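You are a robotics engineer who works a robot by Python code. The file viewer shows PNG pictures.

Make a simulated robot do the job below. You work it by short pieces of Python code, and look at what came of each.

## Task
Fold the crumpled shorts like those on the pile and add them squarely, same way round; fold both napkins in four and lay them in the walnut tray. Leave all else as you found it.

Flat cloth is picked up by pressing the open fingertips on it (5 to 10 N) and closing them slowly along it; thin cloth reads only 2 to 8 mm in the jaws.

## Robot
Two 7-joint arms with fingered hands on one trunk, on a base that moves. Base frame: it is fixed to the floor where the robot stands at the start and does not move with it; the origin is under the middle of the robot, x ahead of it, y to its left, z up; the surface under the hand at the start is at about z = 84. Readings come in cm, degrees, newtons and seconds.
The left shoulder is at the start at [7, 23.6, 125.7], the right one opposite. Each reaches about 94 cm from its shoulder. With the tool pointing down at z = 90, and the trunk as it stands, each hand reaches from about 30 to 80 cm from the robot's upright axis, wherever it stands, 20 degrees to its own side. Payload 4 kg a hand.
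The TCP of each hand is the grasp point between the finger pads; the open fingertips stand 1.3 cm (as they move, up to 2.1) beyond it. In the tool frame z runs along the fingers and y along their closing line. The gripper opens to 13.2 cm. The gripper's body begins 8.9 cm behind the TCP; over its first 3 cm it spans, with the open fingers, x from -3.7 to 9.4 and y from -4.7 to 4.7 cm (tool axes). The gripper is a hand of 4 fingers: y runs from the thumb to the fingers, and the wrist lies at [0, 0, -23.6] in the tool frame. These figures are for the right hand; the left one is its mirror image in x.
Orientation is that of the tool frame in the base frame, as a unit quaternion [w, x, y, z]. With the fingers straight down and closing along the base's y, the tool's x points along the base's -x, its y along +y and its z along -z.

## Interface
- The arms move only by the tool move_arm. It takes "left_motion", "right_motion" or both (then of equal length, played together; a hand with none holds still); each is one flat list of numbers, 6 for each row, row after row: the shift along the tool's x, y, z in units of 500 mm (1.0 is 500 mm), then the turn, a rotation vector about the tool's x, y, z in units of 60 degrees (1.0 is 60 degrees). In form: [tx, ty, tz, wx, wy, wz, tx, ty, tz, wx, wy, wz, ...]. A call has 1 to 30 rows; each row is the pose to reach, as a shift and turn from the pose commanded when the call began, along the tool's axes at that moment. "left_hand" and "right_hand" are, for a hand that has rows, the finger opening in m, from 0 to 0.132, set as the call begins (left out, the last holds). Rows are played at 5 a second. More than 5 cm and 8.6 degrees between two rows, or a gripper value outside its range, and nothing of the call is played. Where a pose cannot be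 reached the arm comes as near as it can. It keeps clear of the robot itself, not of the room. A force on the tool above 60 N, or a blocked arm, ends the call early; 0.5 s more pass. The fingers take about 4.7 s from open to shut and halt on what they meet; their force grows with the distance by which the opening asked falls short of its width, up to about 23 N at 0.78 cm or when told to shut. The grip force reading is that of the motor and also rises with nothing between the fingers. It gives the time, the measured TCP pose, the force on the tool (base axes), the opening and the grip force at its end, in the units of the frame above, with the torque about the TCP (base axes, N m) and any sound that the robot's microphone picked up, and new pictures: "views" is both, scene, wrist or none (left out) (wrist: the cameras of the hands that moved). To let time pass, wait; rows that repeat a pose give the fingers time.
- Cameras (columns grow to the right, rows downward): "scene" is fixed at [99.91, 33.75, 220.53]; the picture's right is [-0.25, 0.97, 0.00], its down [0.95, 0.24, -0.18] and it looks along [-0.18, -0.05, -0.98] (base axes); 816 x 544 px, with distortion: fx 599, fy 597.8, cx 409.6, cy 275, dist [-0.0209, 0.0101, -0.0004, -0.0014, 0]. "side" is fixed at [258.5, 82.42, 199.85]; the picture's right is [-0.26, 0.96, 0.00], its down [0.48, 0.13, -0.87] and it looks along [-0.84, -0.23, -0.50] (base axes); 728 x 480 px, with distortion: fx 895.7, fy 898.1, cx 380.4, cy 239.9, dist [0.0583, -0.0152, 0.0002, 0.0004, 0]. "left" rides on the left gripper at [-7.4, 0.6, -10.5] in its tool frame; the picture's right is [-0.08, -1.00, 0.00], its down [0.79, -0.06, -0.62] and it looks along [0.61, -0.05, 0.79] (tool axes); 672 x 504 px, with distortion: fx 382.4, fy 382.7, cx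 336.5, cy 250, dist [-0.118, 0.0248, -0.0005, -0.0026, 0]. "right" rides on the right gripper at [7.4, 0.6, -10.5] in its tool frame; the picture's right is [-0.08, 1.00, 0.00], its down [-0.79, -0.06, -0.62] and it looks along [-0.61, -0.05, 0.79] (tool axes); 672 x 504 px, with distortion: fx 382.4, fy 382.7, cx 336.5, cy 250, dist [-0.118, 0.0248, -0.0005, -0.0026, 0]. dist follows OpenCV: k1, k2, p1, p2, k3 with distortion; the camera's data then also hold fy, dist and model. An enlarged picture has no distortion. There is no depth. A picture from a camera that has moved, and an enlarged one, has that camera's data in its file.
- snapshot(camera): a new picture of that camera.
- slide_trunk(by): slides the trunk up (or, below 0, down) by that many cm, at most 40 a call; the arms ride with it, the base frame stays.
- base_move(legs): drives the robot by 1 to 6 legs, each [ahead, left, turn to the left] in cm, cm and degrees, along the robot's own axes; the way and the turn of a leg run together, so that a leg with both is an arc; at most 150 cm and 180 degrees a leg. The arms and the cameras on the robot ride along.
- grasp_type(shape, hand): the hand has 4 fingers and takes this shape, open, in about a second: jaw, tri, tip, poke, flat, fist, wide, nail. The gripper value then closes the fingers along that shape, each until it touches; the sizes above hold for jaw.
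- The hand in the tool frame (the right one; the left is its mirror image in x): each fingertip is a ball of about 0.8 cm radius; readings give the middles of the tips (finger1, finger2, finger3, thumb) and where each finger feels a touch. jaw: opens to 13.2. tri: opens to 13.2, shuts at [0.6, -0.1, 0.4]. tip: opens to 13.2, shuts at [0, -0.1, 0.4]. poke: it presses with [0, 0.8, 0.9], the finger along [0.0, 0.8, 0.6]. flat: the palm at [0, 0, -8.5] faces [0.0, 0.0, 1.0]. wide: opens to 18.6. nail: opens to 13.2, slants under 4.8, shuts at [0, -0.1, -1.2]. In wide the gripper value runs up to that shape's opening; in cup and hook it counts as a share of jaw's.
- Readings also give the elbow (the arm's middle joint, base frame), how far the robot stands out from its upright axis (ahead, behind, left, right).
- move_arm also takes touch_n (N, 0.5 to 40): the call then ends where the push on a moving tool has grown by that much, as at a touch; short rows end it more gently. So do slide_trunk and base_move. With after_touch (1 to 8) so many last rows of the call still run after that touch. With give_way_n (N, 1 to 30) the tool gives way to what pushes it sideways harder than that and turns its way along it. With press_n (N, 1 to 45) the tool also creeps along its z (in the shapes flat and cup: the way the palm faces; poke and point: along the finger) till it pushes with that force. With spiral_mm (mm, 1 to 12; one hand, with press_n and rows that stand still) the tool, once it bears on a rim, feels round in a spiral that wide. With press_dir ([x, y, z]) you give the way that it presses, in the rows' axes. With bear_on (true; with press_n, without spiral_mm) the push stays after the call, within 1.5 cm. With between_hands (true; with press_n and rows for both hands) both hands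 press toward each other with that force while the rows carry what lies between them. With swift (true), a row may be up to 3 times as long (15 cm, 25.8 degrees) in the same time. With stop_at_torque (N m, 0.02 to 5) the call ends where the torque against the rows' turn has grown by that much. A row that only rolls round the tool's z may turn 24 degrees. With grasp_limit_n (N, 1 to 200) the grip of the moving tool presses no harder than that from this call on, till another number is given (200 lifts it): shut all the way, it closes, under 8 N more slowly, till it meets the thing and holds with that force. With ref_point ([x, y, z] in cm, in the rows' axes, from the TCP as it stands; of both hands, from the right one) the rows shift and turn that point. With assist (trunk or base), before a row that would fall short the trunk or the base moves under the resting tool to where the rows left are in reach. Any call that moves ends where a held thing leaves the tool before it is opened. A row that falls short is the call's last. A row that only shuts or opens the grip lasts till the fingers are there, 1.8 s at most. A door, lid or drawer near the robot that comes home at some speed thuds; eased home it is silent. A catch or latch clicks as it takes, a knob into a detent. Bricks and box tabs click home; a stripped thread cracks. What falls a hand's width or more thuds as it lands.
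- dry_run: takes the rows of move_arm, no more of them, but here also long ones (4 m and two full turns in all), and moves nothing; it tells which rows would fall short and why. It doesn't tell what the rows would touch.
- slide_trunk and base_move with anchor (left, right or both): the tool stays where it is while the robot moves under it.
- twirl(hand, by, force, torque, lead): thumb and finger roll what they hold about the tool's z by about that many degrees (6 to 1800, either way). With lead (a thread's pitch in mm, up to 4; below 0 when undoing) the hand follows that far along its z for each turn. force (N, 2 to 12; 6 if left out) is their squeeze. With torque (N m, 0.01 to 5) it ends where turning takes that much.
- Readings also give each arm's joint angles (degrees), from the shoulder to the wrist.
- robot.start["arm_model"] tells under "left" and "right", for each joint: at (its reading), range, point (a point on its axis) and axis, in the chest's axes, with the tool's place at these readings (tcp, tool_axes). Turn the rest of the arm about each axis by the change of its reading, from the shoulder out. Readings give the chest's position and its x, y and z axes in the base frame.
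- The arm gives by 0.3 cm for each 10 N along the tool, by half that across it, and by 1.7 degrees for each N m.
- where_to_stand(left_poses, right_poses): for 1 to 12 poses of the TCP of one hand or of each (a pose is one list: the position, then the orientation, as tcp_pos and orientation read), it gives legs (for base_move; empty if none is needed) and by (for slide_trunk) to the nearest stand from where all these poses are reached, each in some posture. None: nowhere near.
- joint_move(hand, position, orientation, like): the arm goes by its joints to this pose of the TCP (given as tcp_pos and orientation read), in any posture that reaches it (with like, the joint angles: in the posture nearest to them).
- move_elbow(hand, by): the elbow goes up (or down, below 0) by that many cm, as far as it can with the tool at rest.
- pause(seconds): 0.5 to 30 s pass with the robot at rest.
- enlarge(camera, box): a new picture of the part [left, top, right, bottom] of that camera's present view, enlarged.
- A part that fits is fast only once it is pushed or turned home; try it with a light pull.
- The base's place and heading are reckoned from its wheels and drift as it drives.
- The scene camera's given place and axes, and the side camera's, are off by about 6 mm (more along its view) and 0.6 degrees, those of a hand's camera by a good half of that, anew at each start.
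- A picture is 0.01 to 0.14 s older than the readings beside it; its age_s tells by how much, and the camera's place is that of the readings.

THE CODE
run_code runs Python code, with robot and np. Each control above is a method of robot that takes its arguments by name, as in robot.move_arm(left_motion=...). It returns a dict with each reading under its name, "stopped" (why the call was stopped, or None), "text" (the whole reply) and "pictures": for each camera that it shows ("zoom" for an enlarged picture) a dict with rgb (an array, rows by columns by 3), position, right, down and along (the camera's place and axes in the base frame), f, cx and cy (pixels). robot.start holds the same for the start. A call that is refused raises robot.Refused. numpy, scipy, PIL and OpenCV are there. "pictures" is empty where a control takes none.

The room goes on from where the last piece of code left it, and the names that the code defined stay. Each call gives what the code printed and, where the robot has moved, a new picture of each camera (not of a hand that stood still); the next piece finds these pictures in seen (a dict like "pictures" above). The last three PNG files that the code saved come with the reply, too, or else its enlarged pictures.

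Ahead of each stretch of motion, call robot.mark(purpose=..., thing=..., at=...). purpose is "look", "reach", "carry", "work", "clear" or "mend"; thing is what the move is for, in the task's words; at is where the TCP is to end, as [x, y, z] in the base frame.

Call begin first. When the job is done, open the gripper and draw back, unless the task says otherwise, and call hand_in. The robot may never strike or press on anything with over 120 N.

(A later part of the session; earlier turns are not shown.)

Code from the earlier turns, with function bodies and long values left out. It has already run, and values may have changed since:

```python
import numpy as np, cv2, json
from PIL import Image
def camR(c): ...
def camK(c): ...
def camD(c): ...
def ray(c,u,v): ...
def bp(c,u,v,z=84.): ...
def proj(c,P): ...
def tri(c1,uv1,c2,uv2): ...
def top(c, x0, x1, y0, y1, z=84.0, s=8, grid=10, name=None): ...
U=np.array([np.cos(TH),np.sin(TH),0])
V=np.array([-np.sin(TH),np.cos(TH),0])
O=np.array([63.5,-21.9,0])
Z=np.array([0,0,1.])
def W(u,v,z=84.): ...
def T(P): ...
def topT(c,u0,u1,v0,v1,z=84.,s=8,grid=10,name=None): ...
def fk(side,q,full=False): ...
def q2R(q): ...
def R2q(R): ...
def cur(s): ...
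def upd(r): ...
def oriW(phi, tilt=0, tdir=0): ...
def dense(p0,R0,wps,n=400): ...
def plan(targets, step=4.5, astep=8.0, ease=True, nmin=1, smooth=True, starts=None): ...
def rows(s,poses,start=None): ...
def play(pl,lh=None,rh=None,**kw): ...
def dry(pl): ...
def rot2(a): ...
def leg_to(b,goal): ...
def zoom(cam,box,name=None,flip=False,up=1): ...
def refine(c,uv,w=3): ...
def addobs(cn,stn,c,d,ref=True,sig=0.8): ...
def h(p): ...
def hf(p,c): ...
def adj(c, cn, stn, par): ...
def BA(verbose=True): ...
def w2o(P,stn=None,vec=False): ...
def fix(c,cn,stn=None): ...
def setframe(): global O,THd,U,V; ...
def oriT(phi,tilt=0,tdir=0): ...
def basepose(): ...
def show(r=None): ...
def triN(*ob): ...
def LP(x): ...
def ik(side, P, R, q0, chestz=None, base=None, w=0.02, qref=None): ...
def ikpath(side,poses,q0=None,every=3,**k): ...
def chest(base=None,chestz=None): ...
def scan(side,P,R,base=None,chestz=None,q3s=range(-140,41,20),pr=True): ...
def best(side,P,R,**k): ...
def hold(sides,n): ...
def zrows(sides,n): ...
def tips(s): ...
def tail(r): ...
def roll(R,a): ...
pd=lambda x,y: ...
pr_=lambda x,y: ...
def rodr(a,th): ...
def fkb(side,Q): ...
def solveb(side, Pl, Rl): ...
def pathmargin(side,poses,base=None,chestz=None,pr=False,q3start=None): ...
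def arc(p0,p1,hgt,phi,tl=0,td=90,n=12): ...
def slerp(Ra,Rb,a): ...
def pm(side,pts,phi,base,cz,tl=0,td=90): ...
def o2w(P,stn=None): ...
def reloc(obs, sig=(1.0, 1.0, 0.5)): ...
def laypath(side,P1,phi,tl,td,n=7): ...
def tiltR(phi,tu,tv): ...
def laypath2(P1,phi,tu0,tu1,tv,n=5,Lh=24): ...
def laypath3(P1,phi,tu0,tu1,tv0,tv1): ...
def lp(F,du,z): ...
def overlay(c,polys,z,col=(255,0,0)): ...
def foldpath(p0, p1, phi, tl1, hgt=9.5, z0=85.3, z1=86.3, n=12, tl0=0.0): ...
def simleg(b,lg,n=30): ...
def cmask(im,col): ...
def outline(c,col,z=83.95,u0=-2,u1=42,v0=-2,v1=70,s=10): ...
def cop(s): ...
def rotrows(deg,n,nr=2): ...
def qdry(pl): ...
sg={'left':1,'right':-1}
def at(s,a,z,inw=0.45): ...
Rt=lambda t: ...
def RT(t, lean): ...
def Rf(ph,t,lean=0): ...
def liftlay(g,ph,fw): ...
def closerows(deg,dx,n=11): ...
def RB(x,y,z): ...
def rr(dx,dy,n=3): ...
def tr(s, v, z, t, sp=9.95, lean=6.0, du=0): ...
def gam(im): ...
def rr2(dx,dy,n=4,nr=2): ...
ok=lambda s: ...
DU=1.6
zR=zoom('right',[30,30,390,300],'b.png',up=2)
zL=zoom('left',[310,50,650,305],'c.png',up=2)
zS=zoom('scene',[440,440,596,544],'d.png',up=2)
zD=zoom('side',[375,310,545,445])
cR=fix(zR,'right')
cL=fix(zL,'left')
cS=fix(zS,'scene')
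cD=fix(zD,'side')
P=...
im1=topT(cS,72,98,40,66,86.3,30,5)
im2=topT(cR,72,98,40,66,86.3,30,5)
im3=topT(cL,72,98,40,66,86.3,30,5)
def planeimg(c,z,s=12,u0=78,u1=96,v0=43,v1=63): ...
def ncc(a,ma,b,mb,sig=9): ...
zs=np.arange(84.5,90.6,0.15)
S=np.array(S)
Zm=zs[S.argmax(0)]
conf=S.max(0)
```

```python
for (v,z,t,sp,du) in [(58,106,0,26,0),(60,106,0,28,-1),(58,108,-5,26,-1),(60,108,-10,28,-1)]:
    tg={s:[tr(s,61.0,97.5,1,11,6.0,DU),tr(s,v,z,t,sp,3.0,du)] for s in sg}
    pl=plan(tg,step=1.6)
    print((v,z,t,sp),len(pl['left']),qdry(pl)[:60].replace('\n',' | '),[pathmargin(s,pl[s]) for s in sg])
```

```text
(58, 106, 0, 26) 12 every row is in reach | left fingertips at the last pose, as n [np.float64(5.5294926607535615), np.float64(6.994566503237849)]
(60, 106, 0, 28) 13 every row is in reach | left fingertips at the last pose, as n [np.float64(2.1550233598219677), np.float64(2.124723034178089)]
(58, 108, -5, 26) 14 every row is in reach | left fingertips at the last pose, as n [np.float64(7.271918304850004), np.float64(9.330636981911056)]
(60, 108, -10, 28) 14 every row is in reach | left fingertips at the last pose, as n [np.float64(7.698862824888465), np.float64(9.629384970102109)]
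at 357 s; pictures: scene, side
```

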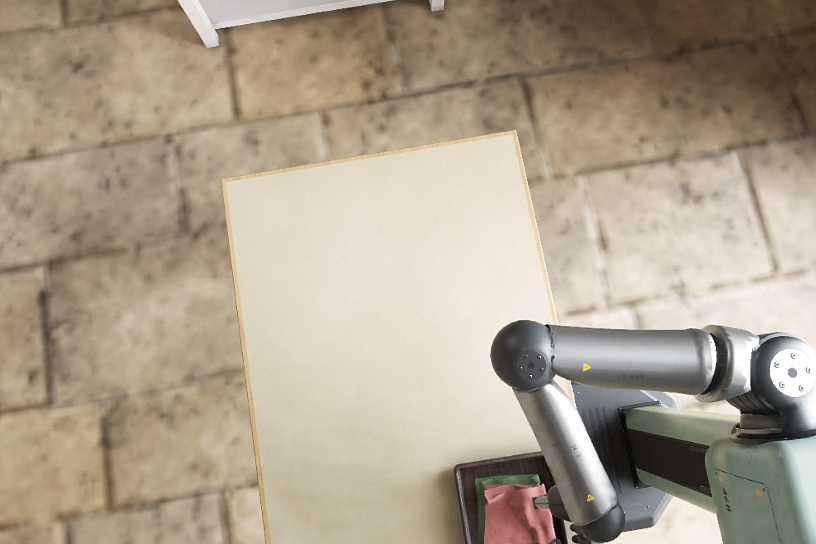

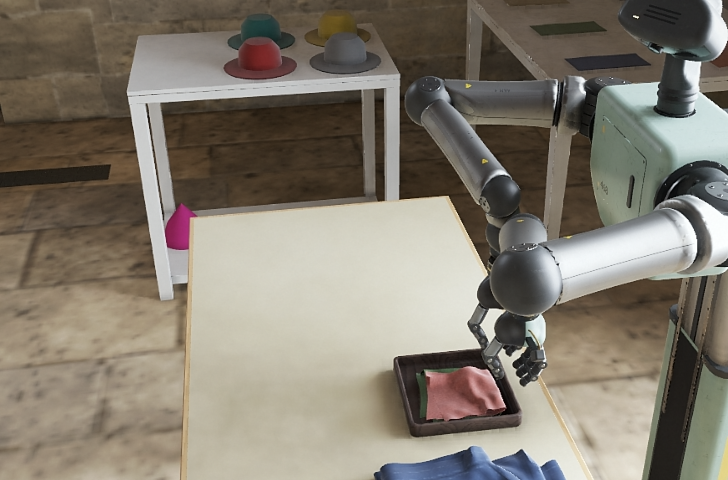

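```python
tg={s:[tr(s,60.3,98,-1,12,5.5,1.2),tr(s,58,107,-9,27,3.0,-1)] for s in sg}
pl=plan(tg,step=1.5)
print(len(pl['left']),qdry(pl)[:40],[pathmargin(s,pl[s]) for s in sg])
robot.mark(purpose='clear',thing='pink napkin',at=[float(x) for x in pl['right'][-1][0]])
r=play(pl,lh=10,rh=10); show(r)
zoom('side',[345,320,615,480],'a.png',up=2)
```

```text
14 every row is in reach
left fingertips at [np.float64(10.030577518410553), np.float64(12.420815097845463)]
t 360.6 stopped: None base [ 87.59  93.96 -92.91] chest z 133.25
  left T [ 98.04  57.56 106.91] phiT 87.9 tilt 9.7 F [0.0, 0.3, 0.0] w 9.83 g 0.0 q [115.3, 36.1, -109.4, 131.6, -69.3, 21.1, 6.3] elb [127.35  57.37 145.09]
  right T [ 70.93  58.39 107.04] phiT 88.8 tilt 9.7 F [-0.2, 0.4, 0.3] w 9.76 g 0.0 q [117.3, 38.7, -112.1, 131.3, -70.0, 22.0, -0.2] elb [ 42.85  62.85 145.5 ]
at 361 s; pictures: scene, right, left, side, a.png
```

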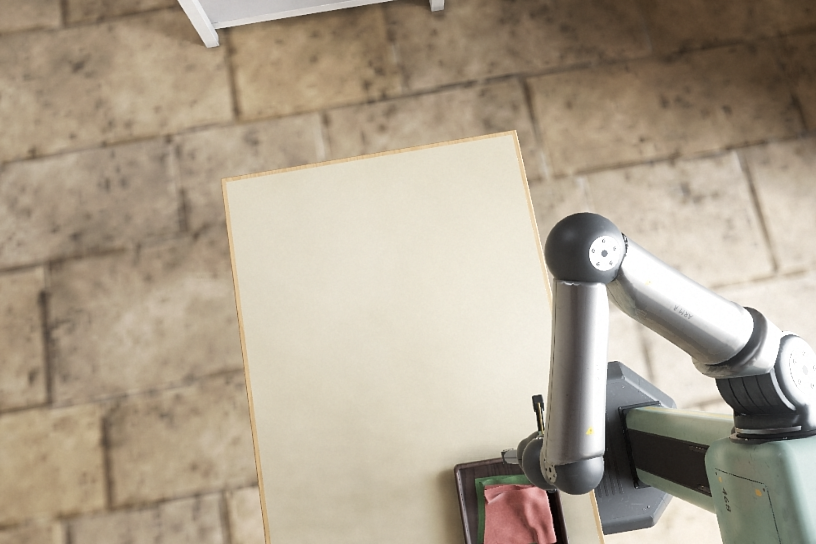

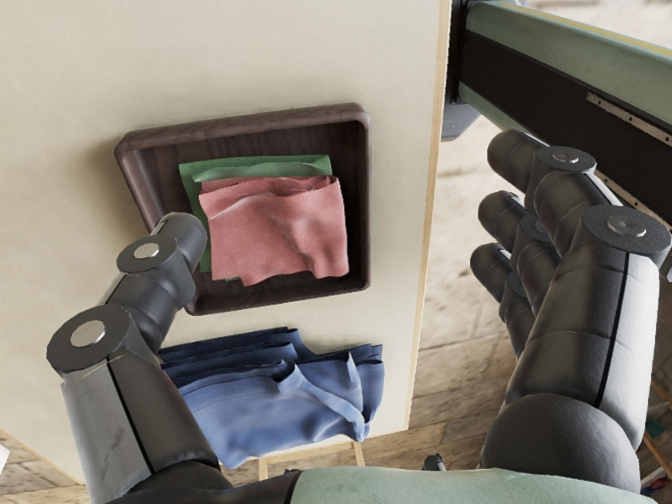

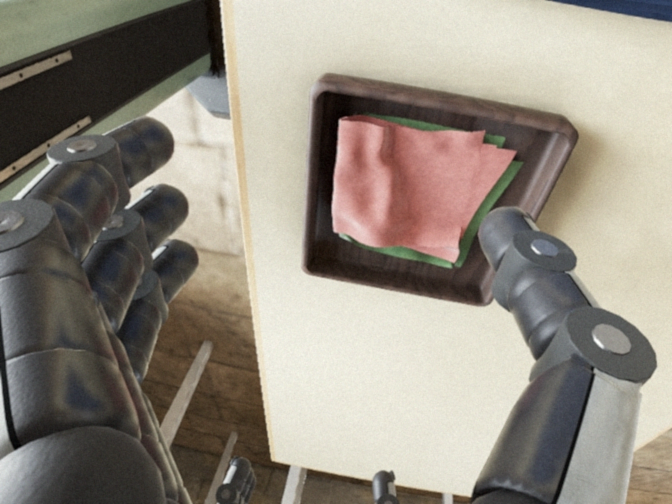

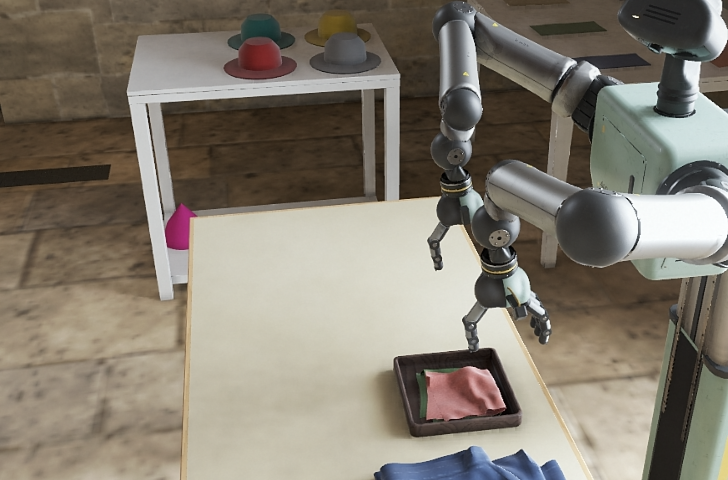

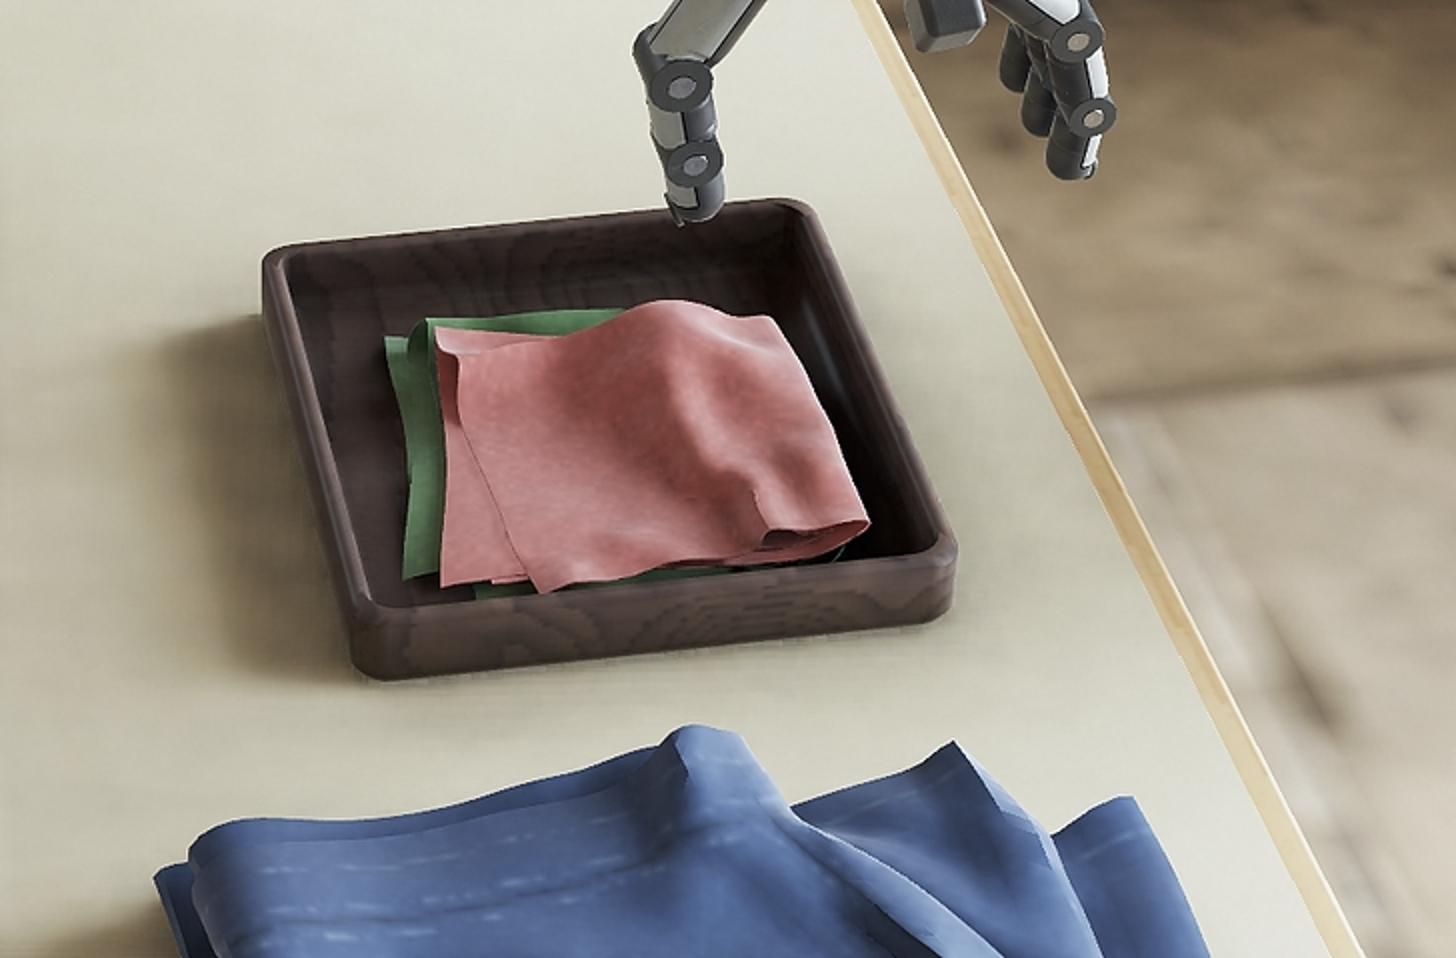

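```python
zoom('right',[140,300,410,490],'a.png',up=2)
s0=robot.start['pictures']['side']['rgb']; s1=robot.snapshot(camera='side')['pictures']['side']['rgb']
c0=robot.start['pictures']['scene']['rgb']; c1=robot.snapshot(camera='scene')['pictures']['scene']['rgb']
Image.fromarray(np.hstack([s0,s1])).save('b.png')
Image.fromarray(np.hstack([c0,c1])).save('c.png')
```

```text
at 361 s; pictures: a.png, b.png, c.png
```

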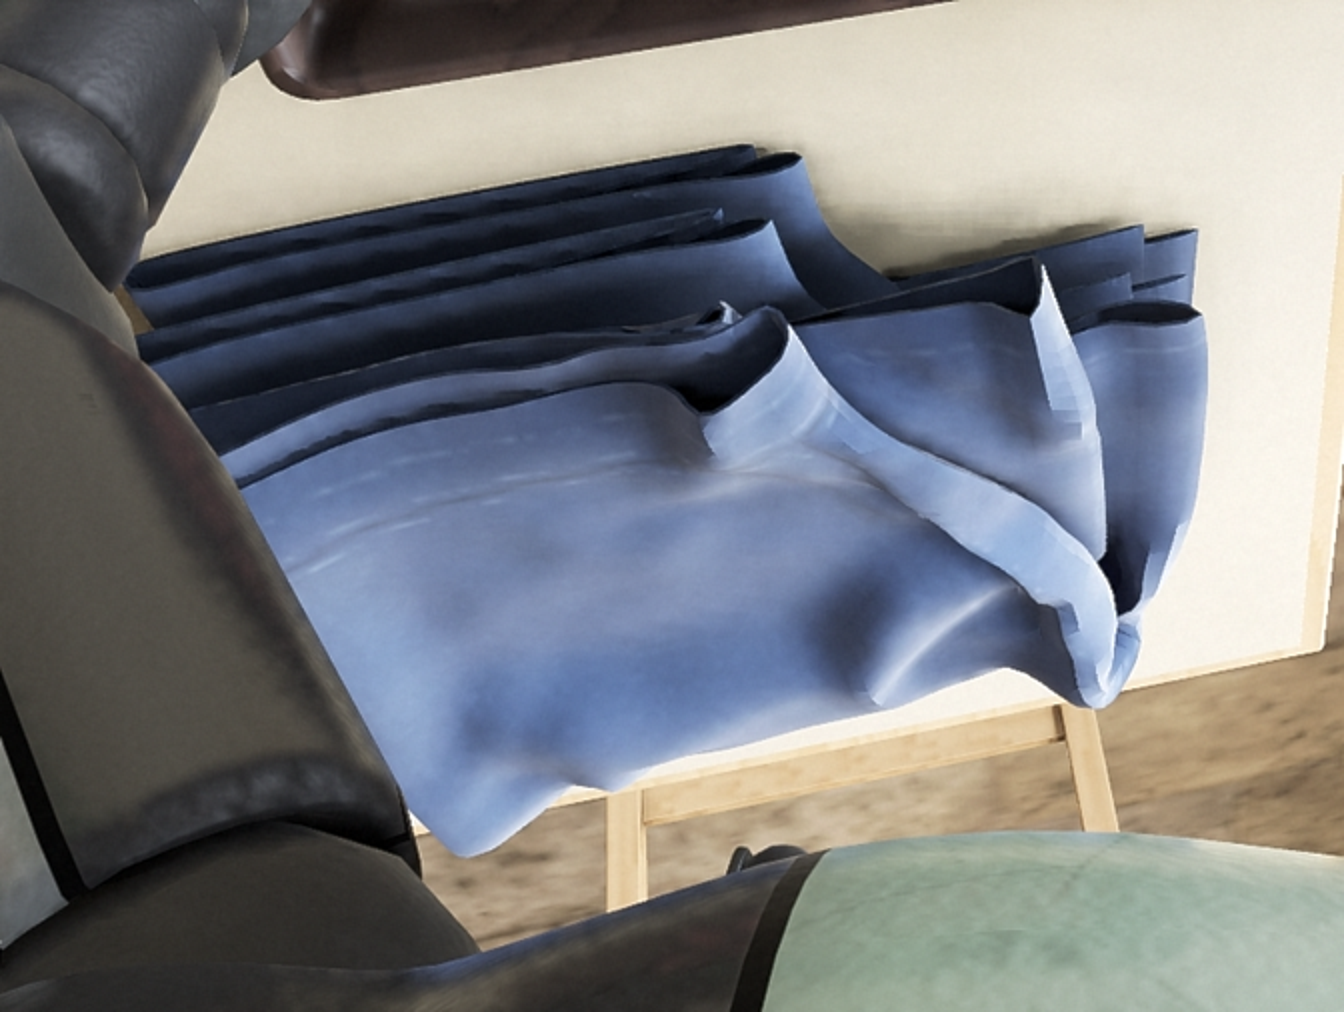

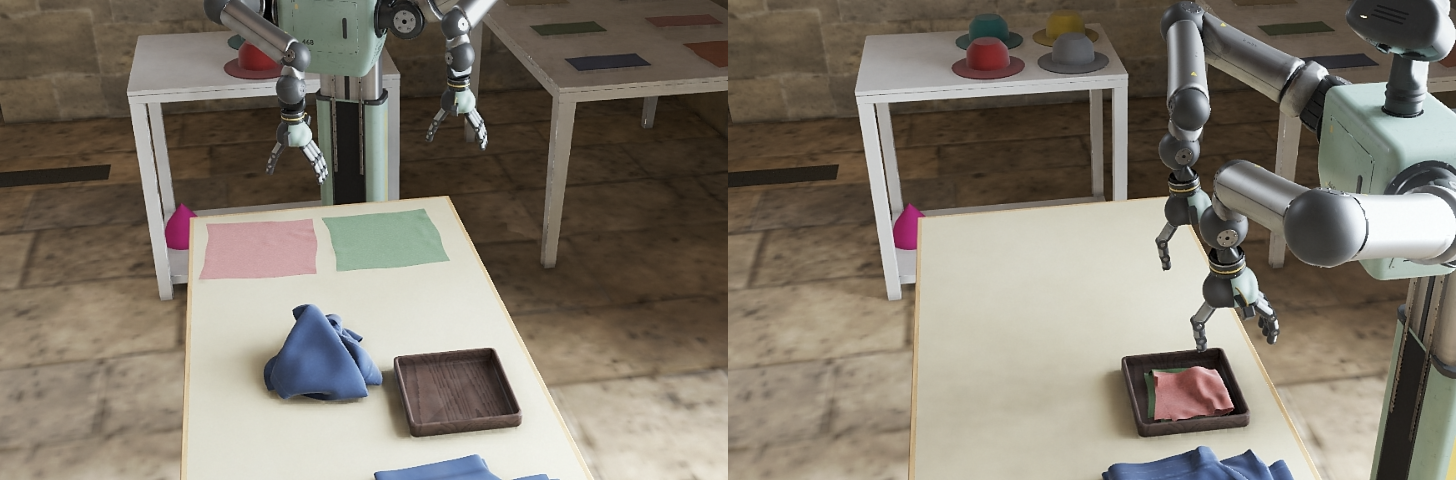

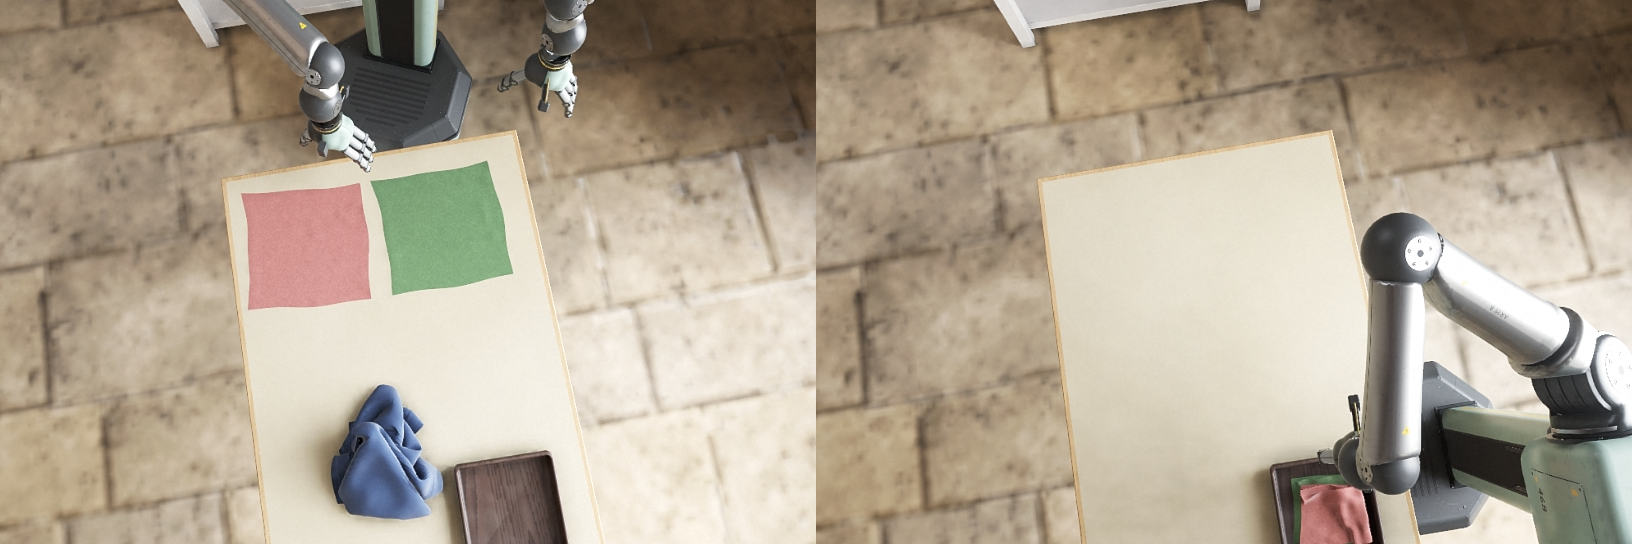

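Request:
hand_in()

```text
Handed in.
```

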